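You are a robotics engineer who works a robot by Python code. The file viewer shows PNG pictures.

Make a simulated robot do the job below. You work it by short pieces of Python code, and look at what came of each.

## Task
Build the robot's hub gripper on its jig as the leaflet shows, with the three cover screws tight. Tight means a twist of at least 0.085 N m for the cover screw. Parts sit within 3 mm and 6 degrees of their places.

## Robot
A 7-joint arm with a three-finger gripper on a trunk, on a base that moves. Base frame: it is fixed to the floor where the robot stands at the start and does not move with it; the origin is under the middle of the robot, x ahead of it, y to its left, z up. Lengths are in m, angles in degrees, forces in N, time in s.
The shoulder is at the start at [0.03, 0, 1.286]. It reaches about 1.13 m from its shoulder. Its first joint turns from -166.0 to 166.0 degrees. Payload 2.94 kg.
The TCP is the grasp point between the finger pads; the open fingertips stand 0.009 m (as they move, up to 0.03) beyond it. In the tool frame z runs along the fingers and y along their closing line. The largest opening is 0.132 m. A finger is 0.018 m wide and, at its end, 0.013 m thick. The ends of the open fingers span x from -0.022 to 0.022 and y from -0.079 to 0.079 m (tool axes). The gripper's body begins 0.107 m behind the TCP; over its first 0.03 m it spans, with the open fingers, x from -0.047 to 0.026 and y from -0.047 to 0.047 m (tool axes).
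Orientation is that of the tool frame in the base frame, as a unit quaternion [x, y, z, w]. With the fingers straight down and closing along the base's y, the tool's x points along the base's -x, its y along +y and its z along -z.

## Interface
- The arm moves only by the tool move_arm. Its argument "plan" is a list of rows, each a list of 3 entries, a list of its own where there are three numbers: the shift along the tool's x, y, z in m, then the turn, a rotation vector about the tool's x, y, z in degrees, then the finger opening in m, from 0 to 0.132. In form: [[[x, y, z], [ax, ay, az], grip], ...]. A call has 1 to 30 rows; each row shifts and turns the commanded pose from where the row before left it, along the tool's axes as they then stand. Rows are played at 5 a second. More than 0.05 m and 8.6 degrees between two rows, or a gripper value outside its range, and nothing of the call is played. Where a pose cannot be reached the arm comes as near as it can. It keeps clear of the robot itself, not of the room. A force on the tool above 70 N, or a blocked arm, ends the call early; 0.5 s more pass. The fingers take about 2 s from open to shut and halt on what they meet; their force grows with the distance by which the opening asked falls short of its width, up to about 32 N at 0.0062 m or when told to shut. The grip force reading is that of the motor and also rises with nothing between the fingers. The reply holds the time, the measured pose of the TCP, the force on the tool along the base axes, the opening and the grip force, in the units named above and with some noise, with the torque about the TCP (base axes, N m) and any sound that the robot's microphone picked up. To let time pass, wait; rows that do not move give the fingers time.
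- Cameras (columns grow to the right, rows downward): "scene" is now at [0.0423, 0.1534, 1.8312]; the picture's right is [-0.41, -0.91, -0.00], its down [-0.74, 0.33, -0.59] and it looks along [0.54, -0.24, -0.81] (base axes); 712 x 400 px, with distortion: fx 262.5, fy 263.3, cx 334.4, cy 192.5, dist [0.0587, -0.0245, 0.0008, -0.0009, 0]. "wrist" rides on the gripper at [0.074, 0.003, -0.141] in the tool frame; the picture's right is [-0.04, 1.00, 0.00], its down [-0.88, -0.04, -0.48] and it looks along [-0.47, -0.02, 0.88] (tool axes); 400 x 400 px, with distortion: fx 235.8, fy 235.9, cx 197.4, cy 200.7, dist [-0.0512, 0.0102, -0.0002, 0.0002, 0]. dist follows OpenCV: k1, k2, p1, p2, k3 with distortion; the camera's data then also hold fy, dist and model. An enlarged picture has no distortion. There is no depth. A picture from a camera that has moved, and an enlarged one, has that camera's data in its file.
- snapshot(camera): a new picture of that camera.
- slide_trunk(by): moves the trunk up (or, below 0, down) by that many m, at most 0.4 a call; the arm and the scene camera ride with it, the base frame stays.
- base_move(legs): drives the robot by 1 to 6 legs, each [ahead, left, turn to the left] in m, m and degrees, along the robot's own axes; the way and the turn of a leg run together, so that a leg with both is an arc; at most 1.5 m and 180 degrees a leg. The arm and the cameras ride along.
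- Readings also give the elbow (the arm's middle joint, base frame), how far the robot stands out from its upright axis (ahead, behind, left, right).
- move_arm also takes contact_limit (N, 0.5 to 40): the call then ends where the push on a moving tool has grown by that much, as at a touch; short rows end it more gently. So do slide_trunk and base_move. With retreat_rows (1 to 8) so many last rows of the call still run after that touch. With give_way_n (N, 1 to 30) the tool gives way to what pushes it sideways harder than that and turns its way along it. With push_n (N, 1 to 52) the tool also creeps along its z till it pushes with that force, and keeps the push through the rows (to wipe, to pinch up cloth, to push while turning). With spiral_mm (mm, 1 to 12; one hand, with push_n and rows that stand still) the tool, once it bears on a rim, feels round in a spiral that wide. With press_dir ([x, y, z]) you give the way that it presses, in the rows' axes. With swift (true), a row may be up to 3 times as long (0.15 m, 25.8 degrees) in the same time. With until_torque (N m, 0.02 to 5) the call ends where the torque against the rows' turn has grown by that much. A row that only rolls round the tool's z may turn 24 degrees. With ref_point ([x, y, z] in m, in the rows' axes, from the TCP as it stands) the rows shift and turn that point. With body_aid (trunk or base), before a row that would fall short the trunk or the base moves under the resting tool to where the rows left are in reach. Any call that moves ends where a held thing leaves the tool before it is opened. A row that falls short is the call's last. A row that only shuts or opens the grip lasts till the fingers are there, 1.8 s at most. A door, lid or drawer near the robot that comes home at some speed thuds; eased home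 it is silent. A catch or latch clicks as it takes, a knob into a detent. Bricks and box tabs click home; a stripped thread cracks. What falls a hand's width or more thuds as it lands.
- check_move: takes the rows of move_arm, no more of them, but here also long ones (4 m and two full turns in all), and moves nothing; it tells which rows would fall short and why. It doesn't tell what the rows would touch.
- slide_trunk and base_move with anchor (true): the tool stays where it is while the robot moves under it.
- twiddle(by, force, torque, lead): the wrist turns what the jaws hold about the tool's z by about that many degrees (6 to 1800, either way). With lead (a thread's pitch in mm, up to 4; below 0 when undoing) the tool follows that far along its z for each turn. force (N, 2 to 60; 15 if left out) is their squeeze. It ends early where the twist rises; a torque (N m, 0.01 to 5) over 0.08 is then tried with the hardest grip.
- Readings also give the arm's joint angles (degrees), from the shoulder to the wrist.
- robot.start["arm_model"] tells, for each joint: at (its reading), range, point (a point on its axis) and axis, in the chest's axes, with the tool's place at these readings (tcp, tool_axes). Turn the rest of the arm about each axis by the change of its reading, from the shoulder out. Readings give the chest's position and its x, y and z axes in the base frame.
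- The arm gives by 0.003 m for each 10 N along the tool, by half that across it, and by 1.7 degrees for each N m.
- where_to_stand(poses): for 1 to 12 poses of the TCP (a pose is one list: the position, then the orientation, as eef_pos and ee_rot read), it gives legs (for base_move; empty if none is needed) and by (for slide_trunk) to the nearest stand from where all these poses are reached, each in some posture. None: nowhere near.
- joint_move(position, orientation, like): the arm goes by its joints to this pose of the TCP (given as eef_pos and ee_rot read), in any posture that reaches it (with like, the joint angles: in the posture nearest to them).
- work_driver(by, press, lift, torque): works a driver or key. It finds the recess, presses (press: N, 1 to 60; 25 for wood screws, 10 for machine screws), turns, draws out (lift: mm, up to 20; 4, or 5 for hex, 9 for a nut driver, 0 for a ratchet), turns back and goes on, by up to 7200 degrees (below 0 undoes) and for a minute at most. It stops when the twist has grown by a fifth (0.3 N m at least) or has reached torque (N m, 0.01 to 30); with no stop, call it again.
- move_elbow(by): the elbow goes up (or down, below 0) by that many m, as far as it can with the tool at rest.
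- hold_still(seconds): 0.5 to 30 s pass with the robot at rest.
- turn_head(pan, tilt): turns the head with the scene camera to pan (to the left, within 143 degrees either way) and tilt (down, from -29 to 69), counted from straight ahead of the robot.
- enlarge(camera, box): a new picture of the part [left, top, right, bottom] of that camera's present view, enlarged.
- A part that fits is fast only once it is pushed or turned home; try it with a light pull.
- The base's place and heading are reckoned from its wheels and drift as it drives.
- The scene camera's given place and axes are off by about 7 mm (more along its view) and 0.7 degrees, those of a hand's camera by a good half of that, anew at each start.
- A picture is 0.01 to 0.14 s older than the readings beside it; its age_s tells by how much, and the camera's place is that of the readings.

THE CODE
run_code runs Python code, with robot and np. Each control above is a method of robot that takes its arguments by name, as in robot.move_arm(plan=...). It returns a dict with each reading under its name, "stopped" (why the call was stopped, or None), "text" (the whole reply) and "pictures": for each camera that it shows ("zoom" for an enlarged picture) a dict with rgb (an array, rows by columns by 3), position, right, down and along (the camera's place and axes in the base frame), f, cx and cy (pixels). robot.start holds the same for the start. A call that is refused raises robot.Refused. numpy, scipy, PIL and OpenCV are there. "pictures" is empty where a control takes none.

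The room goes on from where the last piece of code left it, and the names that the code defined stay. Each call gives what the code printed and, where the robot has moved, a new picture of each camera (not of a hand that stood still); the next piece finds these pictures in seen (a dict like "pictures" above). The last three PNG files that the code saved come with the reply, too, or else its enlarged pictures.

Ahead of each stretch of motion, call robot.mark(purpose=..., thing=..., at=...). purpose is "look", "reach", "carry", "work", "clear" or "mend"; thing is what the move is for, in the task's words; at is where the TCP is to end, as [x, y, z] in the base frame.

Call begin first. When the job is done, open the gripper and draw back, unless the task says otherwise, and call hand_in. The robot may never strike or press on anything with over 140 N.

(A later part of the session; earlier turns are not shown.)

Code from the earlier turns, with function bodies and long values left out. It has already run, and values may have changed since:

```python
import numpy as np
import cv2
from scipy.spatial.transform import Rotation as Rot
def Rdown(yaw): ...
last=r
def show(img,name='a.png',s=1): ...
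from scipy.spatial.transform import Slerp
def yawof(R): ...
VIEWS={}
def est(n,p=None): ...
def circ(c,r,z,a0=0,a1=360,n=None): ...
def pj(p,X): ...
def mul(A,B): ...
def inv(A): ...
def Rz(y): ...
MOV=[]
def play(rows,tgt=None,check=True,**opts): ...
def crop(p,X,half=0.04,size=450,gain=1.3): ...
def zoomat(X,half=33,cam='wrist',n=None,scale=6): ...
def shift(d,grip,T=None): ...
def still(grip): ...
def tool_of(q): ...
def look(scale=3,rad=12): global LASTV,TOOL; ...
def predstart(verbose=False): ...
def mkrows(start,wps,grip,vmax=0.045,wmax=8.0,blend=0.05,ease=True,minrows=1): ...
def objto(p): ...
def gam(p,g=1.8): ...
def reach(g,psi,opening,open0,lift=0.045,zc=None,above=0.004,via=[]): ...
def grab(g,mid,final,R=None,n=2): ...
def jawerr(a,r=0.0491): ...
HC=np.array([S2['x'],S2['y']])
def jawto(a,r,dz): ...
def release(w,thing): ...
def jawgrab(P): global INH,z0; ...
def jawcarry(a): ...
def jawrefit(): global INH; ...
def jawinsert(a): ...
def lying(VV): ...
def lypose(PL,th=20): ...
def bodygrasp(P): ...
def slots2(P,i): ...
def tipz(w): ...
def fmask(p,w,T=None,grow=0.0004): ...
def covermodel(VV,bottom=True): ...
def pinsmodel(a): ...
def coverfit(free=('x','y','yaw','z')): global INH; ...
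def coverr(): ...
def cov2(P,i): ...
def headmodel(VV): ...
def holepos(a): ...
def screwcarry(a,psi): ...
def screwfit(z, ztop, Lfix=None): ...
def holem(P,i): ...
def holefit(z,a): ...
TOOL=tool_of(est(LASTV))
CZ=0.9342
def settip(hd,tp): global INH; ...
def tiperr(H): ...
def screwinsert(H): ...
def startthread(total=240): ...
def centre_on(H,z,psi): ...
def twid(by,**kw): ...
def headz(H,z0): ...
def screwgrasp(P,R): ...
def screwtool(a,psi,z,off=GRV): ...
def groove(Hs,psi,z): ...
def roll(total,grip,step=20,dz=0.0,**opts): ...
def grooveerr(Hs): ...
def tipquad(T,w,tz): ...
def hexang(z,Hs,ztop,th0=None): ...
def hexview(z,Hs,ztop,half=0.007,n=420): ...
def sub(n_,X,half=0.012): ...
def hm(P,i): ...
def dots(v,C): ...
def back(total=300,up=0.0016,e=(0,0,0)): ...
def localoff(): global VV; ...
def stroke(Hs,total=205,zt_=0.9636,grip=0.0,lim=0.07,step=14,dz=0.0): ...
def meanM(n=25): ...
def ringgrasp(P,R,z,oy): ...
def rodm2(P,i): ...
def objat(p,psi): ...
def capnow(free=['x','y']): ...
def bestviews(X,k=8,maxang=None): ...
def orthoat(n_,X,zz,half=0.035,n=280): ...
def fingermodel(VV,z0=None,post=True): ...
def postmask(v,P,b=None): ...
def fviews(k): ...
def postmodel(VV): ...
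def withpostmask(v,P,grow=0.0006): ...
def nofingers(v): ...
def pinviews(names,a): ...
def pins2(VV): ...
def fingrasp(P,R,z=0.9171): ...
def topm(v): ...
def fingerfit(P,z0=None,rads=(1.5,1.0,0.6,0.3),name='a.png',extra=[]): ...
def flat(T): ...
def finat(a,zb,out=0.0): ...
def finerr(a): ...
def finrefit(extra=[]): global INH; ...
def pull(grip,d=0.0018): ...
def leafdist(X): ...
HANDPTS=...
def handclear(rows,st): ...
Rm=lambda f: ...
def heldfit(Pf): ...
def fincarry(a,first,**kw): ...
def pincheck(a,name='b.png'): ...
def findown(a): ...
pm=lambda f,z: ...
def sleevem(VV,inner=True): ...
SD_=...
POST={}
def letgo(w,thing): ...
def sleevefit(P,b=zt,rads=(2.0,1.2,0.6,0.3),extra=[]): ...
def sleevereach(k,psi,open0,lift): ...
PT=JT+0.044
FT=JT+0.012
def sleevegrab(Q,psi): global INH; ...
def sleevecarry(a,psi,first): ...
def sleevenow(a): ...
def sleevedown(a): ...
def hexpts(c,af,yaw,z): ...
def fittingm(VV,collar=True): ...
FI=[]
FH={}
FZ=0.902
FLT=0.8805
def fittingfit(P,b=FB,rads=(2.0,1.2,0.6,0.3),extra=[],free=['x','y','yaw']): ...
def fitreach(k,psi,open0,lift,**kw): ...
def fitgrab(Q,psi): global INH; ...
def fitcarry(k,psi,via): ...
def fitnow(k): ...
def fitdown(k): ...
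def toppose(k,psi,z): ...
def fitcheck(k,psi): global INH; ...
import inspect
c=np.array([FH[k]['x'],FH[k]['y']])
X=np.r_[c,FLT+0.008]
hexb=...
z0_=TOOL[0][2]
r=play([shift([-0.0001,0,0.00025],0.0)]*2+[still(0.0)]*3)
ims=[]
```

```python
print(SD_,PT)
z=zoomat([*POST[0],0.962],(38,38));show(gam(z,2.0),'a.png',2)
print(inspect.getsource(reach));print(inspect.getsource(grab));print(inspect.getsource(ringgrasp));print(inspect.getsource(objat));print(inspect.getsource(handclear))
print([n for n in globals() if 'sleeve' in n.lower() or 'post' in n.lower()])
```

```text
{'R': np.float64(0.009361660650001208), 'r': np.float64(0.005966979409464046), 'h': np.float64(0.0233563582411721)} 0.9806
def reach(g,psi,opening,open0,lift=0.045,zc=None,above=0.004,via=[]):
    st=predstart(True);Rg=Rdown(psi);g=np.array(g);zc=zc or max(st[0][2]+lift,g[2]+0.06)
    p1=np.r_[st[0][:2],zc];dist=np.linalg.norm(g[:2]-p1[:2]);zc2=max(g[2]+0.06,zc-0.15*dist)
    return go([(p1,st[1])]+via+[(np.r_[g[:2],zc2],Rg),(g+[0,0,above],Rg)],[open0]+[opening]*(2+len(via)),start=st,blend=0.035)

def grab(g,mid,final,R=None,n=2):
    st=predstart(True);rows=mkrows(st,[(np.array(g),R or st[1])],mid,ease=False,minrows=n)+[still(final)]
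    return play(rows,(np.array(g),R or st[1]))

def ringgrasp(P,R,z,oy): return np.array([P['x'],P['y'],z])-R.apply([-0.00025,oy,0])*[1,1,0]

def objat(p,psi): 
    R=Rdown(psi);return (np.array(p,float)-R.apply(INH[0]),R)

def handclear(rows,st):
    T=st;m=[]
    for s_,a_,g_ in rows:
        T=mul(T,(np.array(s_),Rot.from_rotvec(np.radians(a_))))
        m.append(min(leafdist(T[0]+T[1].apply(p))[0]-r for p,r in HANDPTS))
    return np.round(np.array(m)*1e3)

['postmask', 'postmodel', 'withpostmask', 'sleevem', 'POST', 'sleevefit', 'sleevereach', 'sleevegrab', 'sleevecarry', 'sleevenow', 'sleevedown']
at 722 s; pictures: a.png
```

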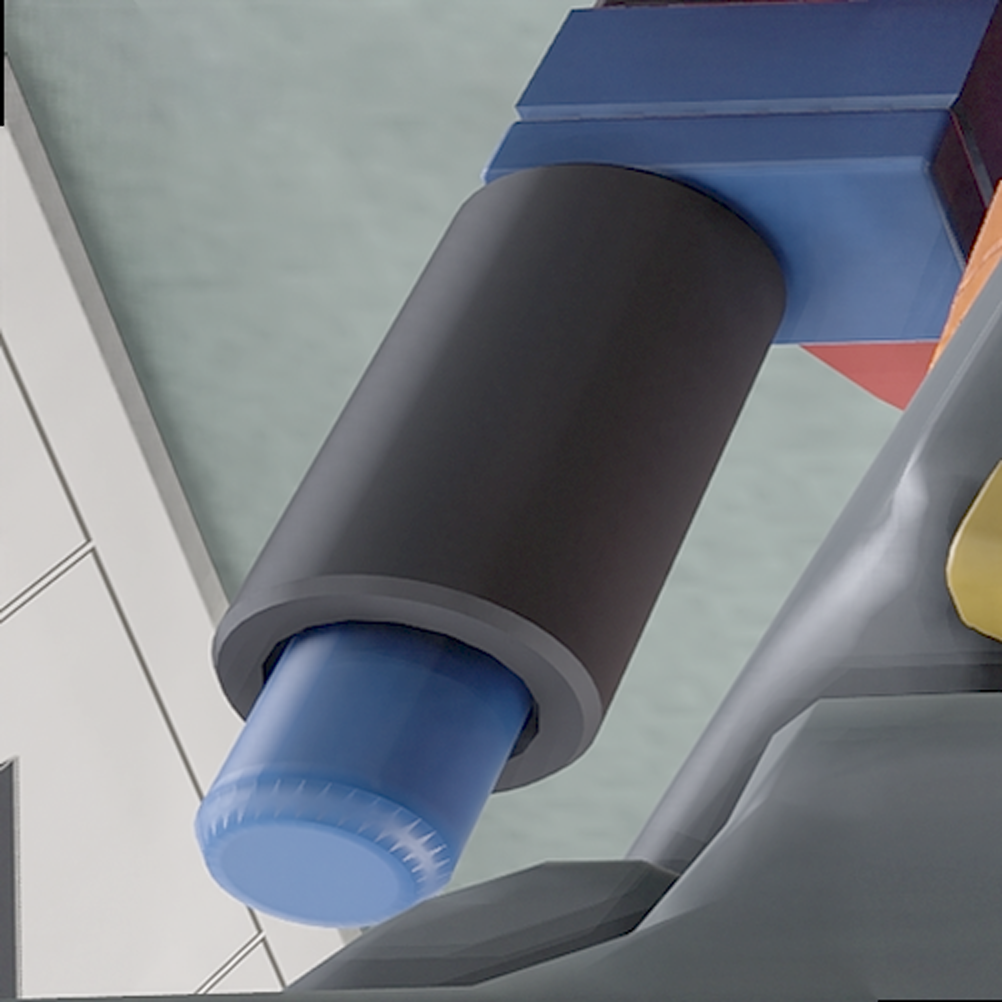

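```python
print(HANDPTS)
z=zoomat([*POST[240],0.965],(34,34));show(gam(z,2.0),'a.png',2)
```

```text
[([0, 0, 0.02], 0.03), ([0, 0, -0.03], 0.045), ([0, 0, -0.08], 0.055), ([0, 0, -0.13], 0.055), ([0, 0, -0.2], 0.06), ([0, 0, -0.28], 0.065), ([0.08, 0, -0.155], 0.04)]
at 722 s; pictures: a.png
```

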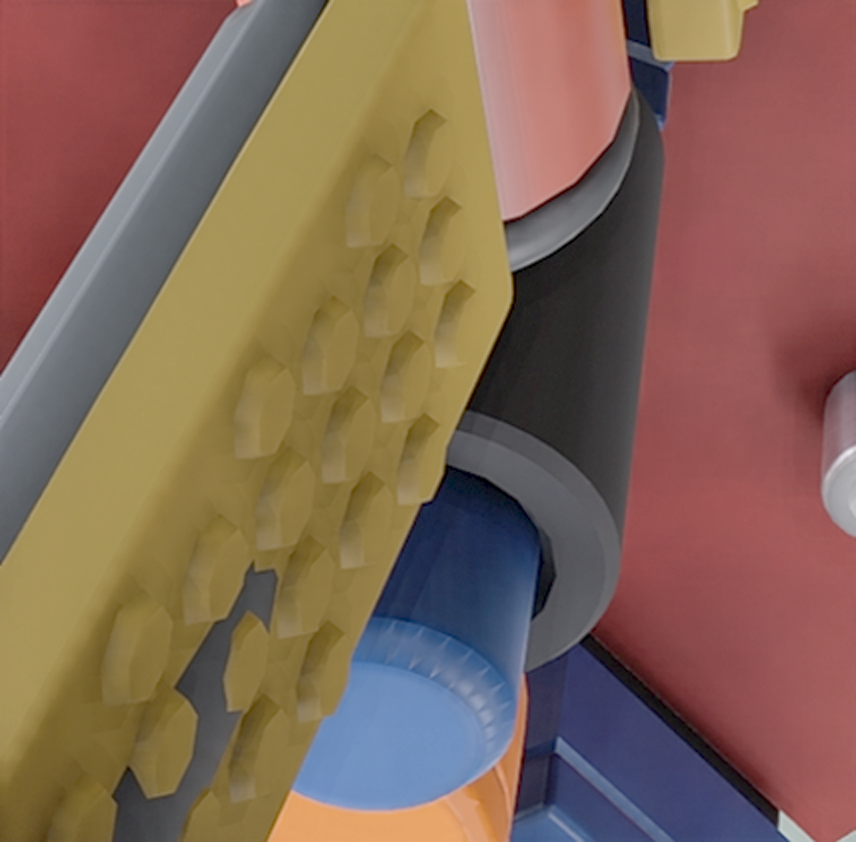

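```python
robot.mark(purpose='clear',thing='air fitting',at=(TOOL[0]+[0,0,0.06]).tolist())
MOV[-1]['rebase']=True
st=(TOOL[0]+[-0.0001,0.0002,0.0008],TOOL[1]);s0=(TOOL[0].copy(),TOOL[1]);s1=(s0[0]+[0,0,0.022],s0[1])
psi=68;Rg=Rdown(psi);g=ringgrasp(dict(x=POST[240][0],y=POST[240][1]),Rg,0.988,0.0006)
rows=mkrows(st,[s0],0.019,vmax=0.01,ease=False)+[still(0.019)]*2+mkrows(s0,[s1],0.019,vmax=0.011,ease=False)
rows+=mkrows(s1,[(np.r_[s0[0][:2],1.024],s0[1]),(np.r_[g[:2],1.026],Rg),(g+[0,0,0.006],Rg)],[0.019,0.032,0.032],blend=0.012,vmax=0.022)
T=st
for r_ in rows:
    T=mul(T,(np.array(r_[0]),Rot.from_rotvec(np.radians(r_[1]))));print(np.round(T[0],4),r_[2])
```

```text
[ 0.4553 -0.2862  0.9154] 0.019
[ 0.4553 -0.2862  0.9154] 0.019
[ 0.4553 -0.2862  0.9154] 0.019
[ 0.4553 -0.2862  0.9227] 0.019
[ 0.4553 -0.2862  0.93  ] 0.019
[ 0.4553 -0.2862  0.9374] 0.019
[ 0.4553 -0.2862  0.9439] 0.019
[ 0.4553 -0.2862  0.9592] 0.019
[ 0.4553 -0.2862  0.981 ] 0.019
[ 0.4553 -0.2862  1.0028] 0.019
[ 0.4595 -0.2831  1.0228] 0.032
[ 0.4767 -0.2703  1.0254] 0.032
[ 0.4856 -0.2637  1.016 ] 0.032
[ 0.4856 -0.2636  1.0051] 0.032
[ 0.4856 -0.2636  0.9986] 0.032
[ 0.4856 -0.2636  0.9953] 0.032
[ 0.4856 -0.2636  0.994 ] 0.032
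at 722 s; pictures: none, as the robot has not moved
```

```python
play(rows[:10],None)
robot.mark(purpose='reach',thing='black sleeve',at=g.tolist())
play(rows[10:],(g+[0,0,0.006],Rg));look();MOV[-1]['rebase']=True
Q=sleevefit(dict(x=POST[240][0],y=POST[240][1]),b=FT,rads=(1.0,0.6,0.3),extra=[circ(POST[240],0.0045,PT)]);print(FT,(np.array([Q['x'],Q['y']])-POST[240])*1e3)
```

```text
t 726.1 tcp [ 0.4557 -0.287   1.0033] yaw,lean [76.82  0.53 -0.04] | read [0.4547, -0.2865, 1.0038] F [-0.1, 0.7, -0.2] M [0.04, -0.02, 0.0] w 0.0192 gf 0.1 stop: None
    ["joints allow a turn about the tool's z of: [230.0, -100.0]"]
t 727.8 tcp [ 0.4862 -0.2647  0.9935] yaw,lean [68.06 -0.19 -0.25] | read [0.4857, -0.2649, 0.9936] F [0.1, 0.4, 0.0] M [0.0, 0.01, 0.0] w 0.0323 gf 0.1 stop: None
    ["joints allow a turn about the tool's z of: [220.0, -110.0]"]
W201 TOOL [ 0.486  -0.2641  0.9934] [68.12 -0.29 -0.13] err mm [ 0.34 -0.51 -0.58] deg [-0.13  0.29  0.11] dev [-0.3 -1.3 -0. ]
{'x': 0.48521, 'y': -0.26332} n 80 / 88 med px 0.87
0.9486 [ 0.023  -0.1769]
at 728 s; pictures: scene, wrist, a.png
```

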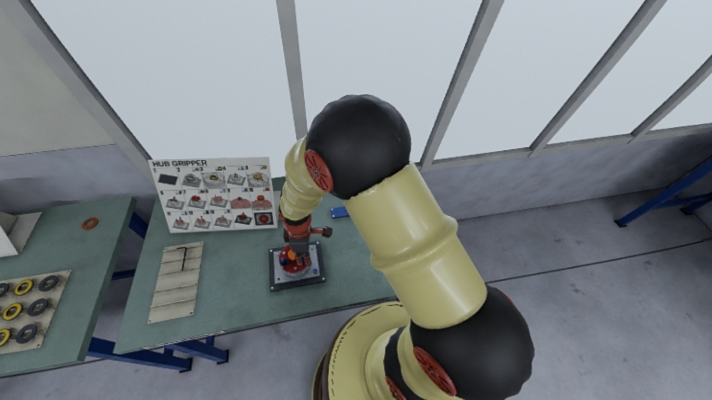

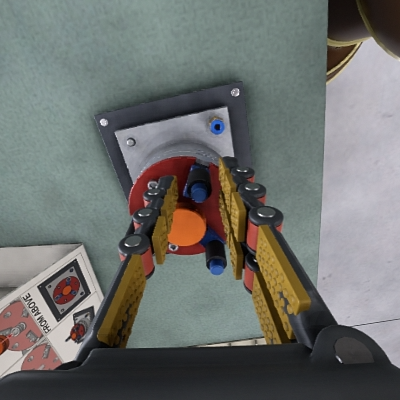

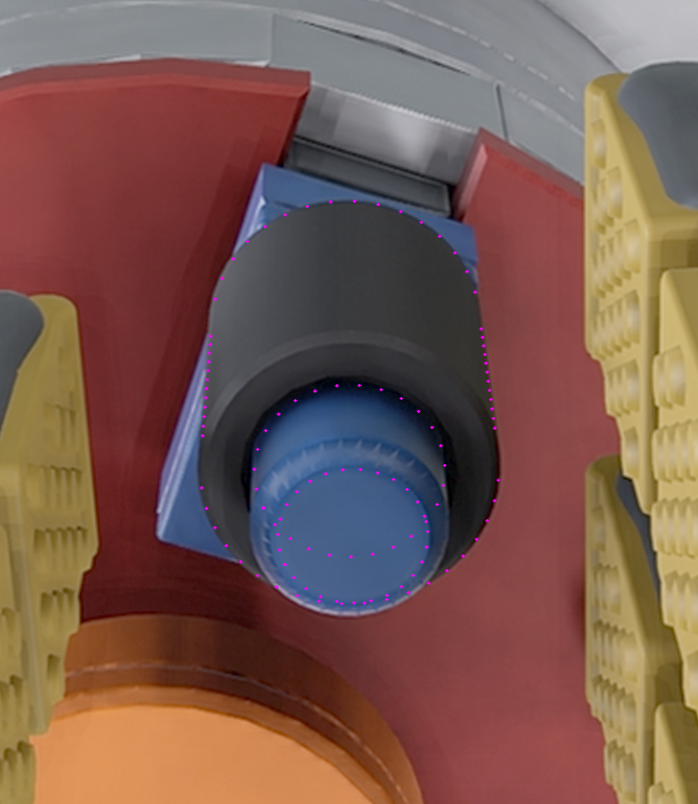

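```python
grab(ringgrasp(Q,Rg,0.988,0.0006),0.027,0.0,R=Rg);look();MOV[-1]['loaded']=True
Q=sleevefit(dict(x=POST[240][0],y=POST[240][1]),b=FT,rads=(1.0,0.6,0.3))
INH=mul(inv(TOOL),(np.array([Q['x'],Q['y'],FT]),Rz(0)));print('in hand',INH[0]*1e3,(np.array([Q['x'],Q['y']])-POST[240])*1e3)
robot.mark(purpose='work',thing='black sleeve',at=objto([*POST[240],FT])[0].tolist())
st=predstart(True);A=objto([*POST[240],FT+0.002])[0];B=objto([*POST[240],PT+0.004])[0];R=st[1]
rows=mkrows(st,[(A,R)],0.0,vmax=0.001,ease=False)+mkrows((A,R),[(B,R)],0.0,vmax=0.005,ease=False)
play(rows,(B,R),contact_limit=4);look();d=sleevenow(240)
```

```text
pred-now mm [-0.  0.  0.] [-0.  0.  0.]
t 729.3 tcp [ 0.4862 -0.2645  0.9885] yaw,lean [68.04  0.32 -0.1 ] | read [0.4858, -0.2638, 0.9892] F [0.4, -0.9, 0.5] M [-0.02, -0.01, 0.03] w 0.0178 gf 31.6 stop: None
    ["joints allow a turn about the tool's z of: [220.0, -110.0]"]
W202 TOOL [ 0.4852 -0.2639  0.9891] [68.1   0.25 -0.08] err mm [-0.47 -0.16  1.1 ] deg [-0.08 -0.25  0.1 ] dev [-1.2 -1.   0.8]
{'x': 0.4853, 'y': -0.26296} n 47 / 55 med px 1.08
in hand [-0.9359  0.4547 40.4941] [0.1177 0.1846]
pred-now mm [ 0.14  0.05 -0.42] [ 0.08  0.25 -0.1 ]
t 731.7 tcp [ 0.4865 -0.2629  1.0251] yaw,lean [68.04  0.25 -0.03] | read [0.4855, -0.2626, 1.0259] F [0.1, -0.2, 0.9] M [0.0, 0.02, -0.02] w 0.0178 gf 32.1 stop: None
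    ["joints allow a turn about the tool's z of: [220.0, -110.0]"]
W203 TOOL [ 0.4855 -0.2626  1.0258] [68.1   0.26 -0.04] err mm [0.4  1.5  0.72] deg [-0.04 -0.26  0.1 ] dev [-1.4 -1.3  0.9]
{'x': 0.48529, 'y': -0.26317} n 46 / 46 med px 0.2
{'x': 0.48548, 'y': -0.2616} n 55 / 55 med px 0.8
post off [ 0.1  -0.03] sleeve vs held [-0.1   0.02] sleeve vs post [0.4  1.53 4.72]
at 732 s; pictures: scene, wrist, a.png
```

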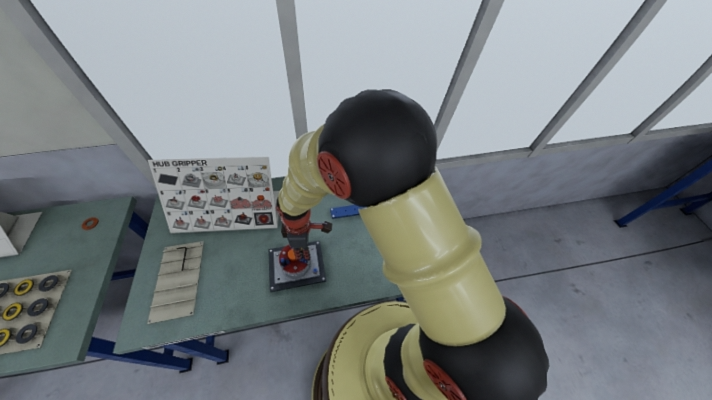

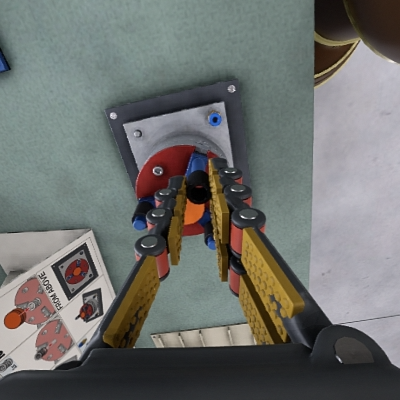

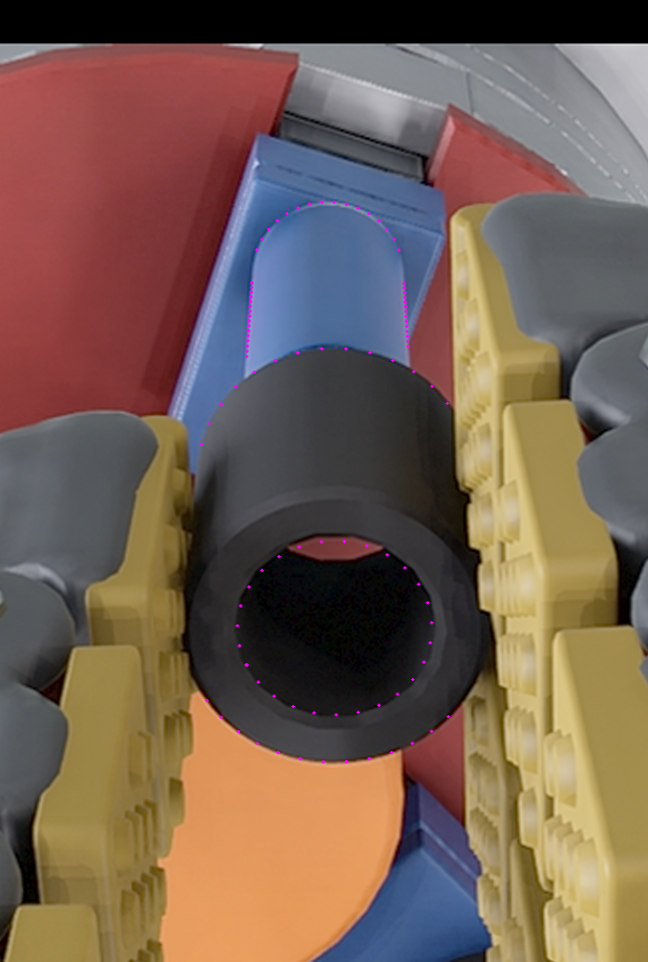

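```python
MOV[-1]['rebase']=True
POST[240]=POST[240]+d*0.7
e=sleevedown(240)
```

```text
pred-now mm [ 0. -0.  0.] [0. 0. 0.]
t 732.6 tcp [ 0.4858 -0.2654  1.0209] yaw,lean [68.06  0.26 -0.13] | read [0.484, -0.2638, 1.0216] F [1.0, 1.0, 0.2] M [-0.01, 0.03, -0.02] w 0.0178 gf 32.2 stop: None
    ["joints allow a turn about the tool's z of: [220.0, -110.0]"]
W204 TOOL [ 0.4848 -0.2648  1.0222] [68.1   0.17 -0.04] err mm [-0.32 -0.62 -0.09] deg [-0.01  0.09 -0.  ] dev [-1.1 -1.1  1.4]
[-0.39 -0.63  1.11]
pred-now mm [0.06 0.12 0.02] [ 0.   -0.05  0.  ]
t 736.3 tcp [ 0.4863 -0.2653  0.9891] yaw,lean [68.15  0.55  0.06] | read [0.4834, -0.2639, 0.989] F [1.3, 2.3, 6.5] M [0.05, -0.06, 0.04] w 0.0178 gf 31.8 stop: None
    ["joints allow a turn about the tool's z of: [220.0, -110.0]"]
W205 TOOL [ 0.4849 -0.2645  0.989 ] [68.12  0.42  0.1 ] err mm [-0.32 -0.33  2.95] deg [ 0.14 -0.2   0.02] dev [-1.5 -0.8  0.1]
vs seat [-0.14 -0.23 -0.05]
{'x': 0.48508, 'y': -0.26329} n 46 / 56 med px 1.07
sleeve vs held [-0.08  0.07 -0.  ]
at 736 s; pictures: scene, wrist, a.png
```

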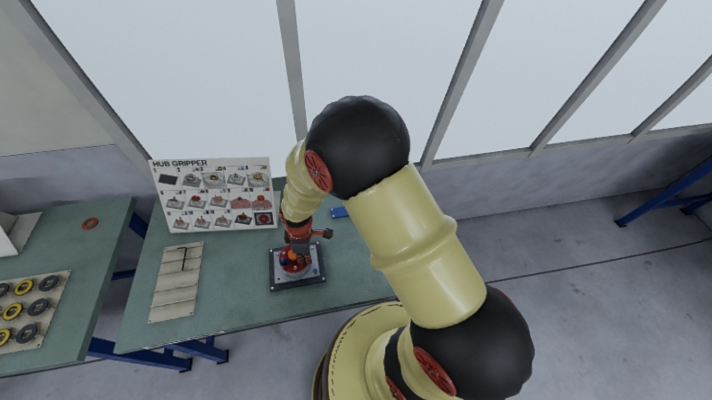

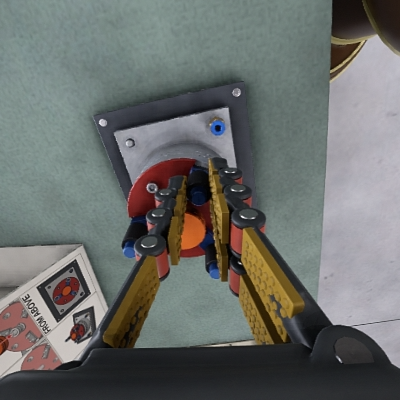

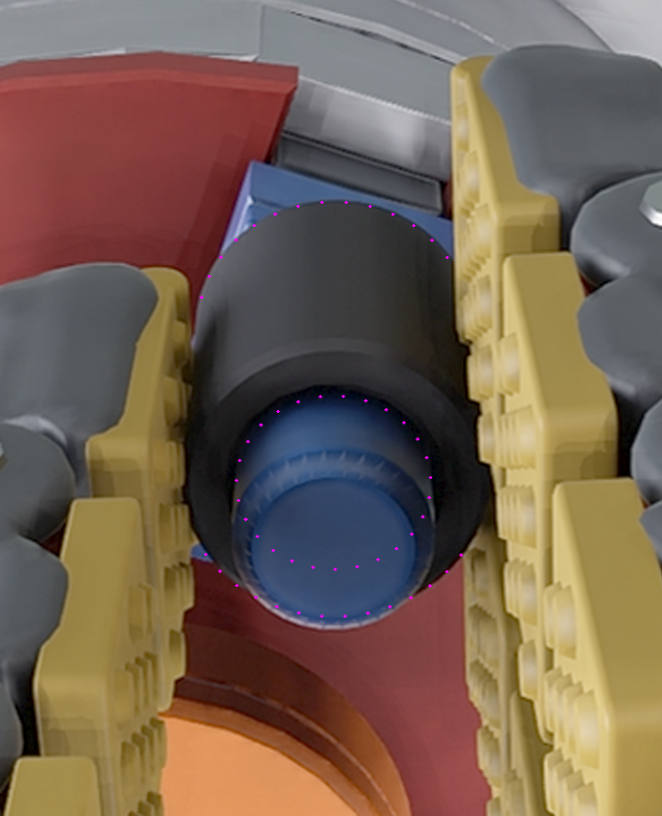

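```python
rows=[shift([0.0001,0.0002,-0.0012],0.0)]*2+[shift([0,0,-0.0012],0.0)]*6+[still(0.0)]*2
r=play(rows,contact_limit=30);look();MOV[-1]['loaded']=True
Q=sleevefit(dict(x=POST[240][0],y=POST[240][1]),b=FT,rads=(1.0,0.6,0.3));print((np.array([Q['x'],Q['y']])-POST[240])*1e3)
```

```text
t 738.5 tcp [ 0.485  -0.2649  0.9886] yaw,lean [68.2   0.27  0.  ] | read [0.4837, -0.2637, 0.9889] F [-4.0, -2.3, 32.1] M [0.0, 0.16, 0.03] w 0.0178 gf 32.0 stop: None
    ['mean force: [-4.29, -2.75, 31.41]', "joints allow a turn about the tool's z of: [220.0, -110.0]"]
W206 TOOL [ 0.4852 -0.2643  0.9889] [68.13  0.21  0.02]  dev [-0.1 -0.9  0.4]
{'x': 0.48523, 'y': -0.26323} n 46 / 55 med px 0.97
[-0.0286 -0.0708]
at 739 s; pictures: scene, wrist, a.png
```

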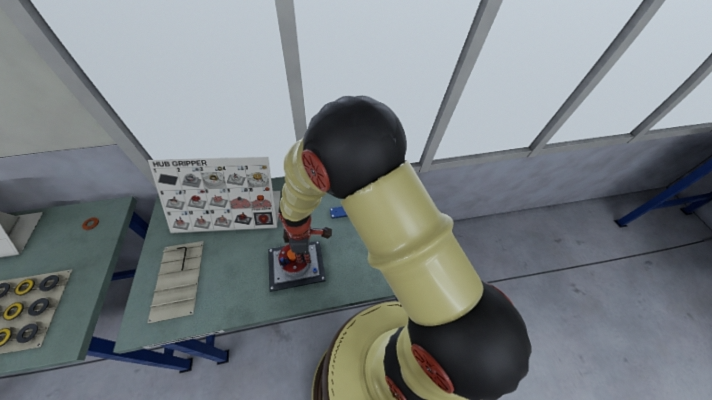

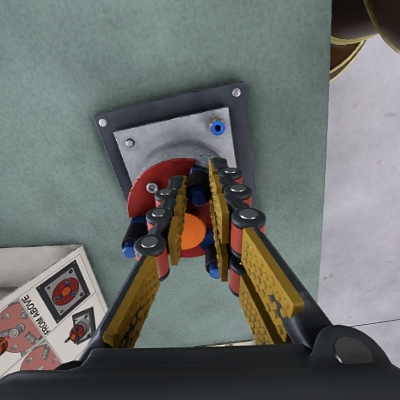

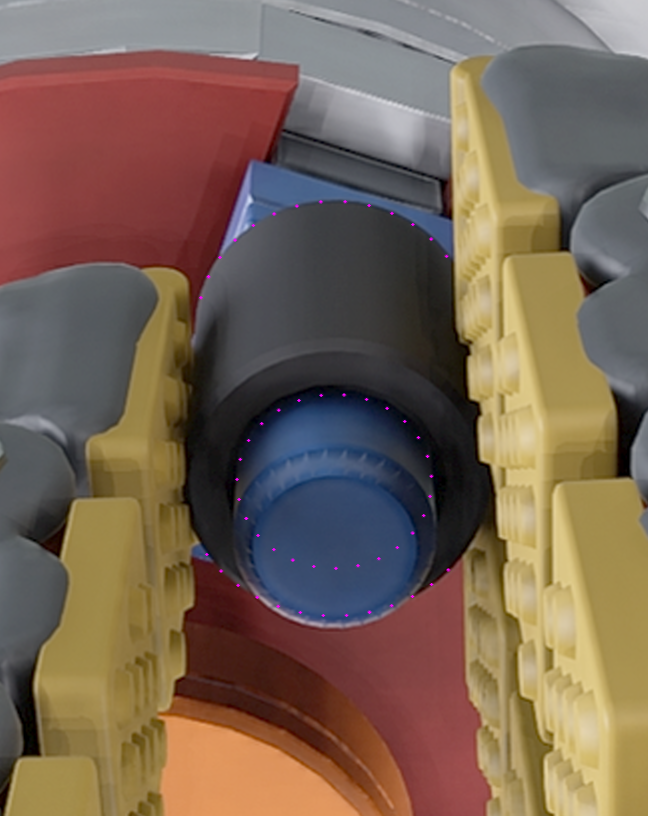

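```python
robot.mark(purpose='clear',thing='black sleeve',at=(TOOL[0]+[0,0,0.04]).tolist())
rows=[shift([0,0,0.0055],0.0)]*2+[shift([0,0,0.0015],0.028)]+[still(0.028)]*2
play(rows);look();MOV[-1]['rebase']=True
psi=17.25
g=ringgrasp(dict(FI[1],yaw=47.25),Rdown(psi),FZ,0.00055);print(g,last['joint angles'])
st=predstart(True);zc=st[0][2]+0.055
rows=mkrows(st,[(np.r_[st[0][:2],zc],st[1]),(np.r_[g[:2],max(g[2]+0.06,zc-0.15*0.38)],Rdown(psi)),(g+[0,0,0.005],Rdown(psi))],[0.028,0.025,0.025],blend=0.035)
T=st
for r_ in rows:
    T=mul(T,(np.array(r_[0]),Rot.from_rotvec(np.radians(r_[1]))));print(np.round(T[0],4),round(yawof(T[1])[0],1),r_[2])
print(robot.check_move(plan=rows)['text'])
```

```text
t 739.6 tcp [ 0.4851 -0.2638  0.9894] yaw,lean [68.1   0.32  0.25] | read [0.4842, -0.2632, 0.9894] F [-0.6, 0.3, 0.1] M [-0.01, 0.02, -0.01] w 0.0278 gf 0.0 stop: None
    ['mean force: [0.04, -0.02, -0.21]', "joints allow a turn about the tool's z of: [220.0, -110.0]"]
W207 TOOL [ 0.485  -0.2633  0.9895] [68.11  0.17  0.28]  dev [-0.2 -1.1  0.3]
[ 0.6325 -0.6175  0.902 ] [-14.4, 4.0, 43.3, 109.9, 0.6, 22.2, -54.5]
pred-now mm [ 0. -0.  0.] [0. 0. 0.]
[ 0.485  -0.2633  1.0026] 68.1 0.028
[ 0.4874 -0.269   1.0318] 68.1 0.028
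[ 0.4995 -0.2981  1.0389] 63.1 0.025
[ 0.5161 -0.338   1.0325] 57.4 0.025
[ 0.5327 -0.3778  1.026 ] 51.7 0.025
[ 0.5493 -0.4177  1.0196] 45.9 0.025
[ 0.5659 -0.4576  1.0132] 40.2 0.025
[ 0.5825 -0.4975  1.0068] 34.5 0.025
[ 0.5991 -0.5374  1.0004] 28.8 0.025
[ 0.6157 -0.5772  0.994 ] 23.0 0.025
[ 0.6286 -0.6083  0.9814] 17.2 0.025
[ 0.6325 -0.6175  0.9511] 17.2 0.025
[ 0.6325 -0.6175  0.9293] 17.2 0.025
[ 0.6325 -0.6175  0.9162] 17.2 0.025
[ 0.6325 -0.6175  0.9096] 17.2 0.025
[ 0.6325 -0.6175  0.907 ] 17.2 0.025
every row is in reach
at 740 s; pictures: scene, wrist, 4020_zoom.png, 4021_zoom.png, 4022_zoom.png
```

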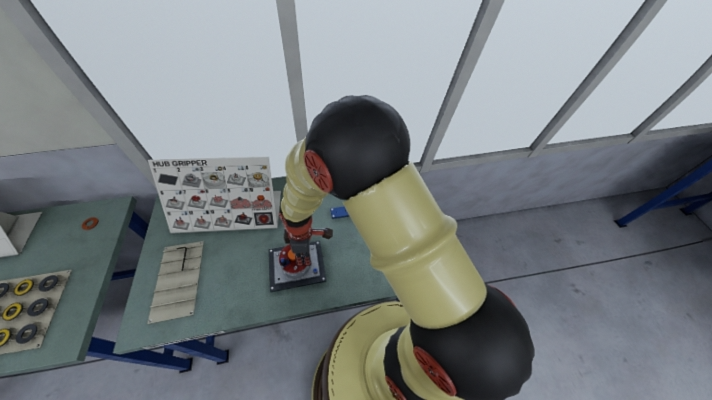

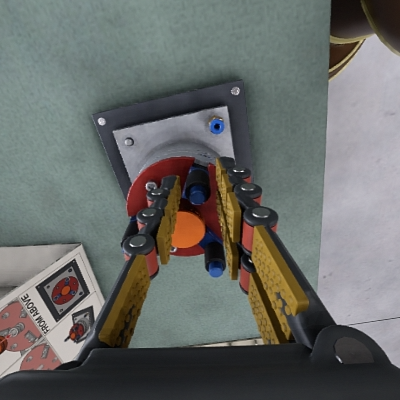

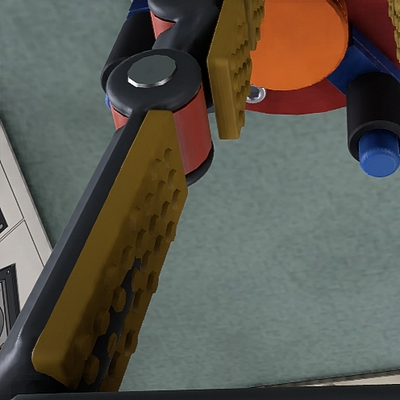

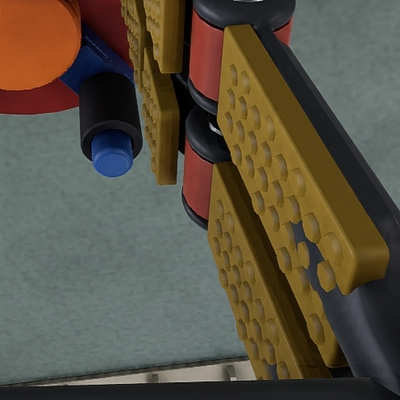

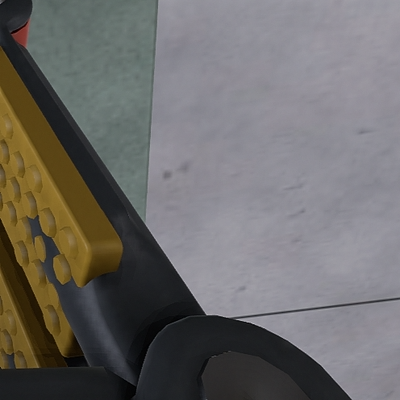

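```python
Q=fitreach(1,17.25,0.028,0.055)
```

```text
pred-now mm [ 0. -0.  0.] [0. 0. 0.]
t 743.9 tcp [ 0.6309 -0.6188  0.9071] yaw,lean [17.    0.16 -0.13] | read [0.6319, -0.6175, 0.9079] F [-0.7, -0.1, -0.3] M [0.01, 0.0, -0.02] w 0.0249 gf 0.1 stop: None
    ["joints allow a turn about the tool's z of: [210.0, -130.0]"]
W208 TOOL [ 0.6315 -0.6182  0.9077] [17.02  0.18 -0.05] err mm [-1.   -0.74  0.73] deg [-0.05 -0.18 -0.23] dev [ 0.5 -0.1  0.8]
{'x': 0.63251, 'y': -0.6169, 'yaw': 45.24} n 80 / 80 med px 0.31
[ 0.985   0.7475 -5.7302]
at 744 s; pictures: scene, wrist, a.png
```

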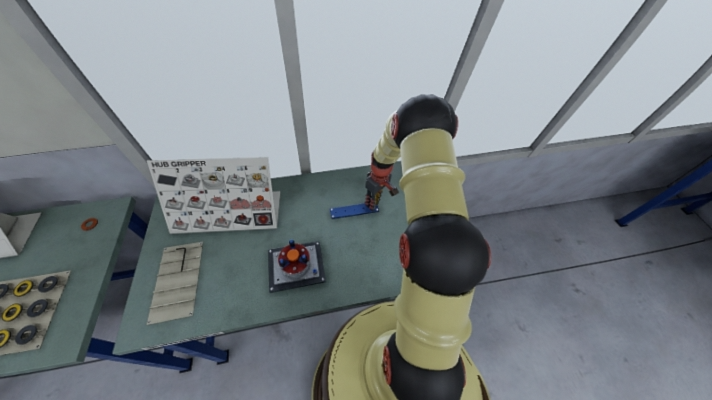

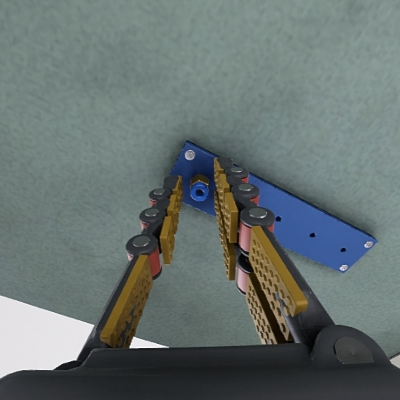

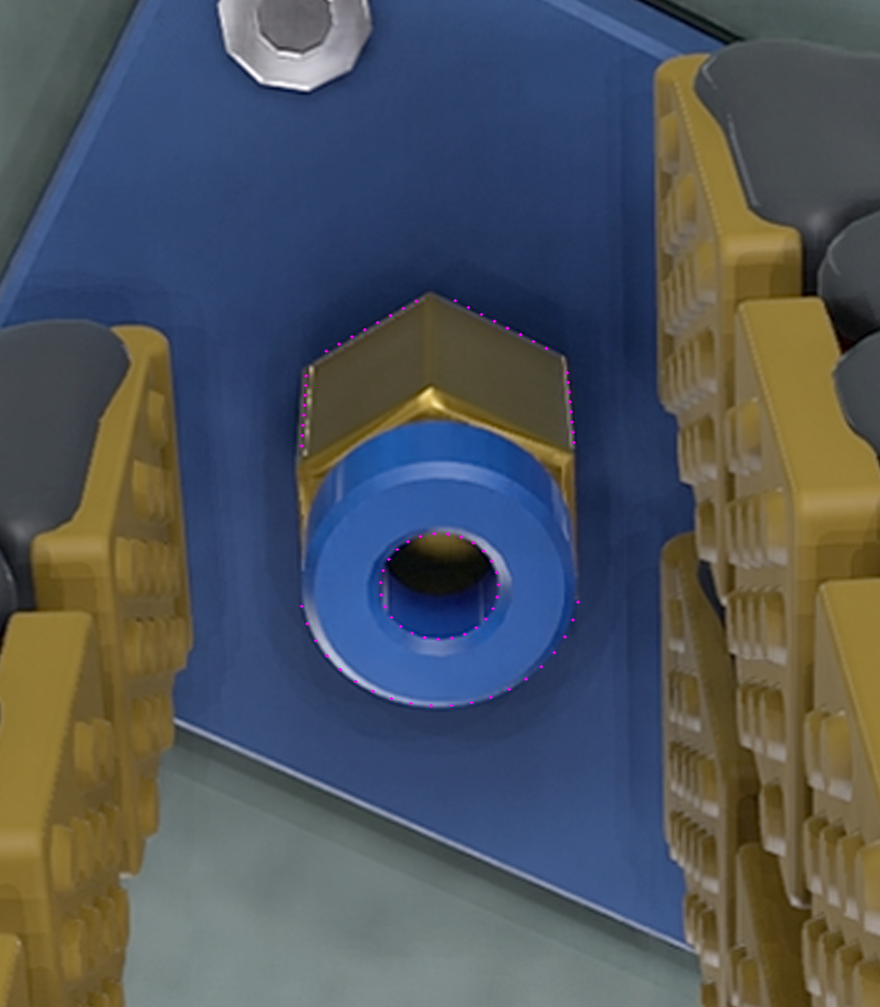

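```python
FZ=0.9035
ok=fitgrab(Q,16.5);print(ok)
k='L';c=np.array([FH[k]['x'],FH[k]['y']]);o=(c-HC[:2])/np.linalg.norm(c-HC[:2]);psiL=-42.75
print(c,o,FH)
T=objat([*(c+o*0.002),FLT+0.016],psiL)
st=predstart(True);s1=(st[0]+[0,0,0.014],st[1]);r1=mkrows(st,[s1],0.0,vmax=0.005,ease=False)
Rm=lambda f:Slerp([0,1],Rot.concatenate([st[1],T[1]]))(f)
via=[((0.415,-0.33,0.975),0.6),((0.405,-0.16,0.975),1.0)]
wps=[(s1[0]+[-0.008,0.008,0.03],Rm(0.05))]+[(np.array(p),Rm(f)) for p,f in via]+[(objat([*(c+o*0.016),FLT+0.034],psiL)[0],T[1]),T]
rows=r1+mkrows(s1,wps,0.0,blend=[0.02]+[0.06]*len(via)+[0.016],vmax=0.033);print(len(rows))
def towerclear(T,w=0.013):
    # least gap between finger boxes and housing / posts
    pts=[]
    for z_,out,xw in [(0.03,0.013,0),(0.015,0.015,0),(0.0,0.018,0.002),(-0.02,0.022,0.002),(-0.04,0.03,0.002),(-0.06,0.04,0.002)]:
        for sg,xx in((-1,0.009),(1,0.022)):
            for x_ in np.linspace(-xx-xw,xx+xw,5):
                for y_ in (w/2,w/2+out): pts.append([x_,sg*y_,z_])
    Pw=T[0]+T[1].apply(pts)
    def cyl(c_,r_,top): 
        dr=np.linalg.norm(Pw[:,:2]-c_,axis=1)-r_;dz=Pw[:,2]-top
        return np.where((dr>0)&(dz>0),np.hypot(dr,dz),np.maximum(dr,dz)).min()
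    return [round(1e3*x,1) for x in [cyl(HC[:2],0.055,CZ),cyl(POST[120],0.0094,PT),cyl(POST[240],0.0094,PT),cyl(np.array([FH['R']['x'],FH['R']['y']]),0.008,0.9005)]]
T_=st
for r_,h_ in zip(rows,handclear(rows,st)):
    T_=mul(T_,(np.array(r_[0]),Rot.from_rotvec(np.radians(r_[1]))));print(np.round(T_[0],4),round(yawof(T_[1])[0],1),towerclear(T_),h_)
print(towerclear(objat([*c,FLT],psiL)),towerclear(objat([*c,FLT],psiL),0.019),'R:',towerclear(objat([FH['R']['x'],FH['R']['y'],FLT],76.8),0.021))
print(robot.check_move(plan=rows)['text'])
```

```text
pred-now mm [ 0.22  0.21 -0.18] [0.02 0.09 0.12]
t 744.9 tcp [ 0.6318 -0.6174  0.9048] yaw,lean [16.45  0.07 -0.01] | read [0.631, -0.6181, 0.9053] F [0.6, 0.4, 0.8] M [-0.02, -0.03, 0.03] w 0.0143 gf 32.0 stop: None
    ["joints allow a turn about the tool's z of: [210.0, -130.0]"]
W209 TOOL [ 0.6318 -0.6178  0.905 ] [16.54  0.11  0.05] err mm [-0.59 -0.34  1.46] deg [ 0.05 -0.11  0.04] dev [-0.1 -1.2  0.3]
{'x': 0.63277, 'y': -0.61753, 'yaw': 44.52} n 59 / 59 med px 0.43
in hand [-0.9081  0.0208 35.4615] 27.987306997390192
True
[ 0.4843 -0.1568] [-0.3802  0.9249] {'R': {'x': np.float64(0.45512849839774655), 'y': np.float64(-0.2856016303325192), 'z': np.float64(0.8798943410900905), 'R': np.float64(0.0041303206823685434)}, 'L': {'x': np.float64(0.4842789089593342), 'y': np.float64(-0.15679355587608518), 'z': np.float64(0.8798928549037012), 'R': np.float64(0.0041271402148721275)}}
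pred-now mm [ 0.12  0.07 -0.24] [-0.03  0.07 -0.02]
27
[ 0.632  -0.6178  0.9094] 16.5 [np.float64(304.5), np.float64(391.0), np.float64(326.2), np.float64(325.6)] 350.0
[ 0.632  -0.6178  0.9141] 16.5 [np.float64(305.1), np.float64(391.0), np.float64(326.2), np.float64(326.6)] 350.0
[ 0.632  -0.6178  0.9187] 16.5 [np.float64(305.8), np.float64(391.0), np.float64(326.2), np.float64(327.7)] 351.0
[ 0.6296 -0.6154  0.9277] 15.6 [np.float64(304.2), np.float64(388.1), np.float64(322.9), np.float64(326.7)] 350.0
[ 0.6213 -0.6058  0.9455] 13.9 [np.float64(296.5), np.float64(377.1), np.float64(311.4), np.float64(319.9)] 345.0
[ 0.603  -0.5818  0.9514] 10.3 [np.float64(270.5), np.float64(348.9), np.float64(282.4), np.float64(293.6)] 331.0
[ 0.584  -0.5563  0.9537] 7.3 [np.float64(243.3), np.float64(319.7), np.float64(252.2), np.float64(265.7)] 318.0
[ 0.565  -0.5309  0.9561] 4.4 [np.float64(217.3), np.float64(291.1), np.float64(222.7), np.float64(236.7)] 307.0
[ 0.546  -0.5054  0.9585] 1.4 [np.float64(192.9), np.float64(263.4), np.float64(193.9), np.float64(206.1)] 298.0
[ 0.527  -0.48    0.9609] -1.6 [np.float64(170.6), np.float64(236.8), np.float64(166.3), np.float64(176.1)] 291.0
[ 0.508  -0.4546  0.9633] -4.5 [np.float64(146.7), np.float64(211.6), np.float64(140.4), np.float64(147.0)] 285.0
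[ 0.489  -0.4291  0.9657] -7.5 [np.float64(124.2), np.float64(188.4), np.float64(117.2), np.float64(119.5)] 282.0
[ 0.47   -0.4037  0.9681] -10.5 [np.float64(103.1), np.float64(166.9), np.float64(97.4), np.float64(94.7)] 281.0
[ 0.451  -0.3783  0.9705] -13.4 [np.float64(83.8), np.float64(147.8), np.float64(80.0), np.float64(75.2)] 283.0
[ 0.434  -0.3515  0.9726] -16.9 [np.float64(66.4), np.float64(129.3), np.float64(62.3), np.float64(59.2)] 284.0
[ 0.4214 -0.3223  0.9741] -20.7 [np.float64(50.2), np.float64(110.2), np.float64(44.2), np.float64(47.5)] 283.0
[ 0.4138 -0.2914  0.9748] -24.5 [np.float64(36.0), np.float64(90.8), np.float64(33.1), np.float64(44.7)] 280.0
[ 0.4109 -0.2597  0.975 ] -28.8 [np.float64(25.8), np.float64(71.5), np.float64(34.2), np.float64(49.8)] 276.0
[ 0.409 -0.228  0.975] -33.3 [np.float64(24.6), np.float64(56.0), np.float64(50.0), np.float64(65.8)] 274.0
[ 0.4089 -0.1962  0.9744] -38.2 [np.float64(31.6), np.float64(49.3), np.float64(68.9), np.float64(88.4)] 273.0
[ 0.4185 -0.1664  0.9705] -42.7 [np.float64(38.2), np.float64(46.1), np.float64(86.8), np.float64(107.5)] 266.0
[ 0.4434 -0.1501  0.9617] -42.7 [np.float64(32.2), np.float64(37.0), np.float64(90.5), np.float64(112.9)] 243.0
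[ 0.4654 -0.1446  0.9541] -42.7 [np.float64(26.7), np.float64(27.7), np.float64(83.6), np.float64(115.1)] 221.0
[ 0.4777 -0.1459  0.9447] -42.7 [np.float64(21.8), np.float64(23.3), np.float64(76.3), np.float64(113.2)] 207.0
[ 0.4813 -0.1505  0.9372] -42.7 [np.float64(14.7), np.float64(18.7), np.float64(68.8), np.float64(108.5)] 200.0
[ 0.4824 -0.1533  0.9335] -42.7 [np.float64(11.5), np.float64(16.0), np.float64(65.1), np.float64(105.7)] 198.0
[ 0.4828 -0.1543  0.932 ] -42.7 [np.float64(10.4), np.float64(15.0), np.float64(63.7), np.float64(104.4)] 197.0
[np.float64(8.2), np.float64(13.3), np.float64(60.6), np.float64(99.1)] [np.float64(8.0), np.float64(15.8), np.float64(59.4), np.float64(96.6)] R: [np.float64(3.6), np.float64(78.3), np.float64(9.7), np.float64(2.5)]
every row is in reach
at 745 s; pictures: scene, wrist, a.png
```

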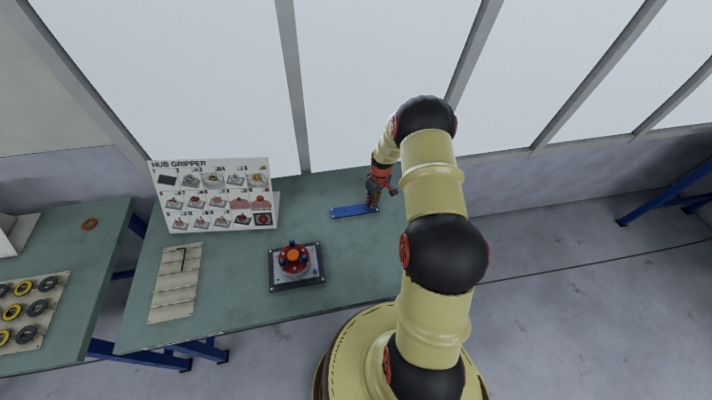

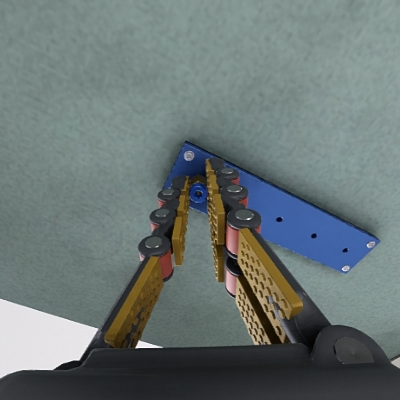

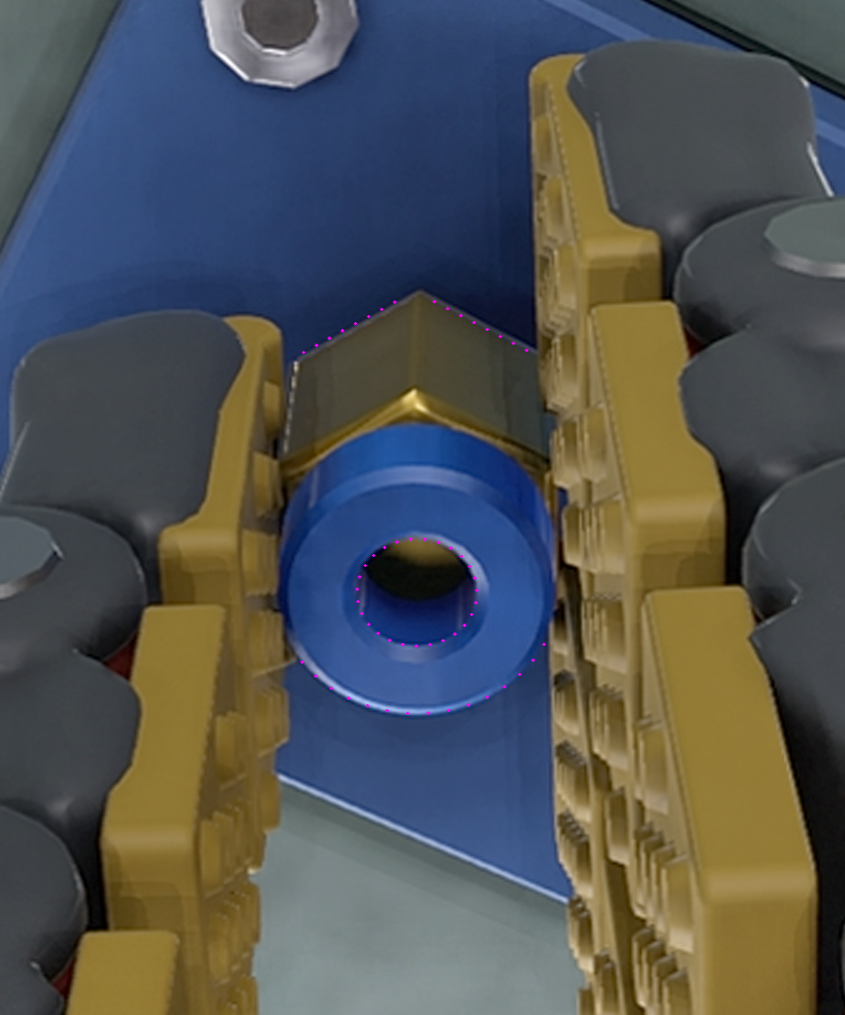

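```python
robot.mark(purpose='carry',thing='air fitting',at=objat([*c,FLT],psiL)[0].tolist())
play(rows,T);look();e=fitnow('L')
```

```text
t 751.4 tcp [ 0.4843 -0.1534  0.931 ] yaw,lean [-42.69  -0.19  -0.2 ] | read [0.4844, -0.1554, 0.9318] F [1.3, 0.2, -0.3] M [-0.02, 0.01, -0.02] w 0.0143 gf 32.2 stop: None
    ["joints allow a turn about the tool's z of: [100.0, -240.0]"]
W210 TOOL [ 0.4842 -0.1539  0.9312] [-42.66  -0.12  -0.21] err mm [ 1.39  0.43 -0.8 ] deg [-0.21  0.12  0.08] dev [ 0.9 -0.8  0.2]
{'x': 0.48492, 'y': -0.15461, 'yaw': -13.96} n 59 / 59 med px 0.31
vs held (tool) [-0.04  0.08 -0.  ] hex vs leaflet -1.2 vs seat [ 0.56  2.15 15.2 ]
at 751 s; pictures: scene, wrist, a.png
```

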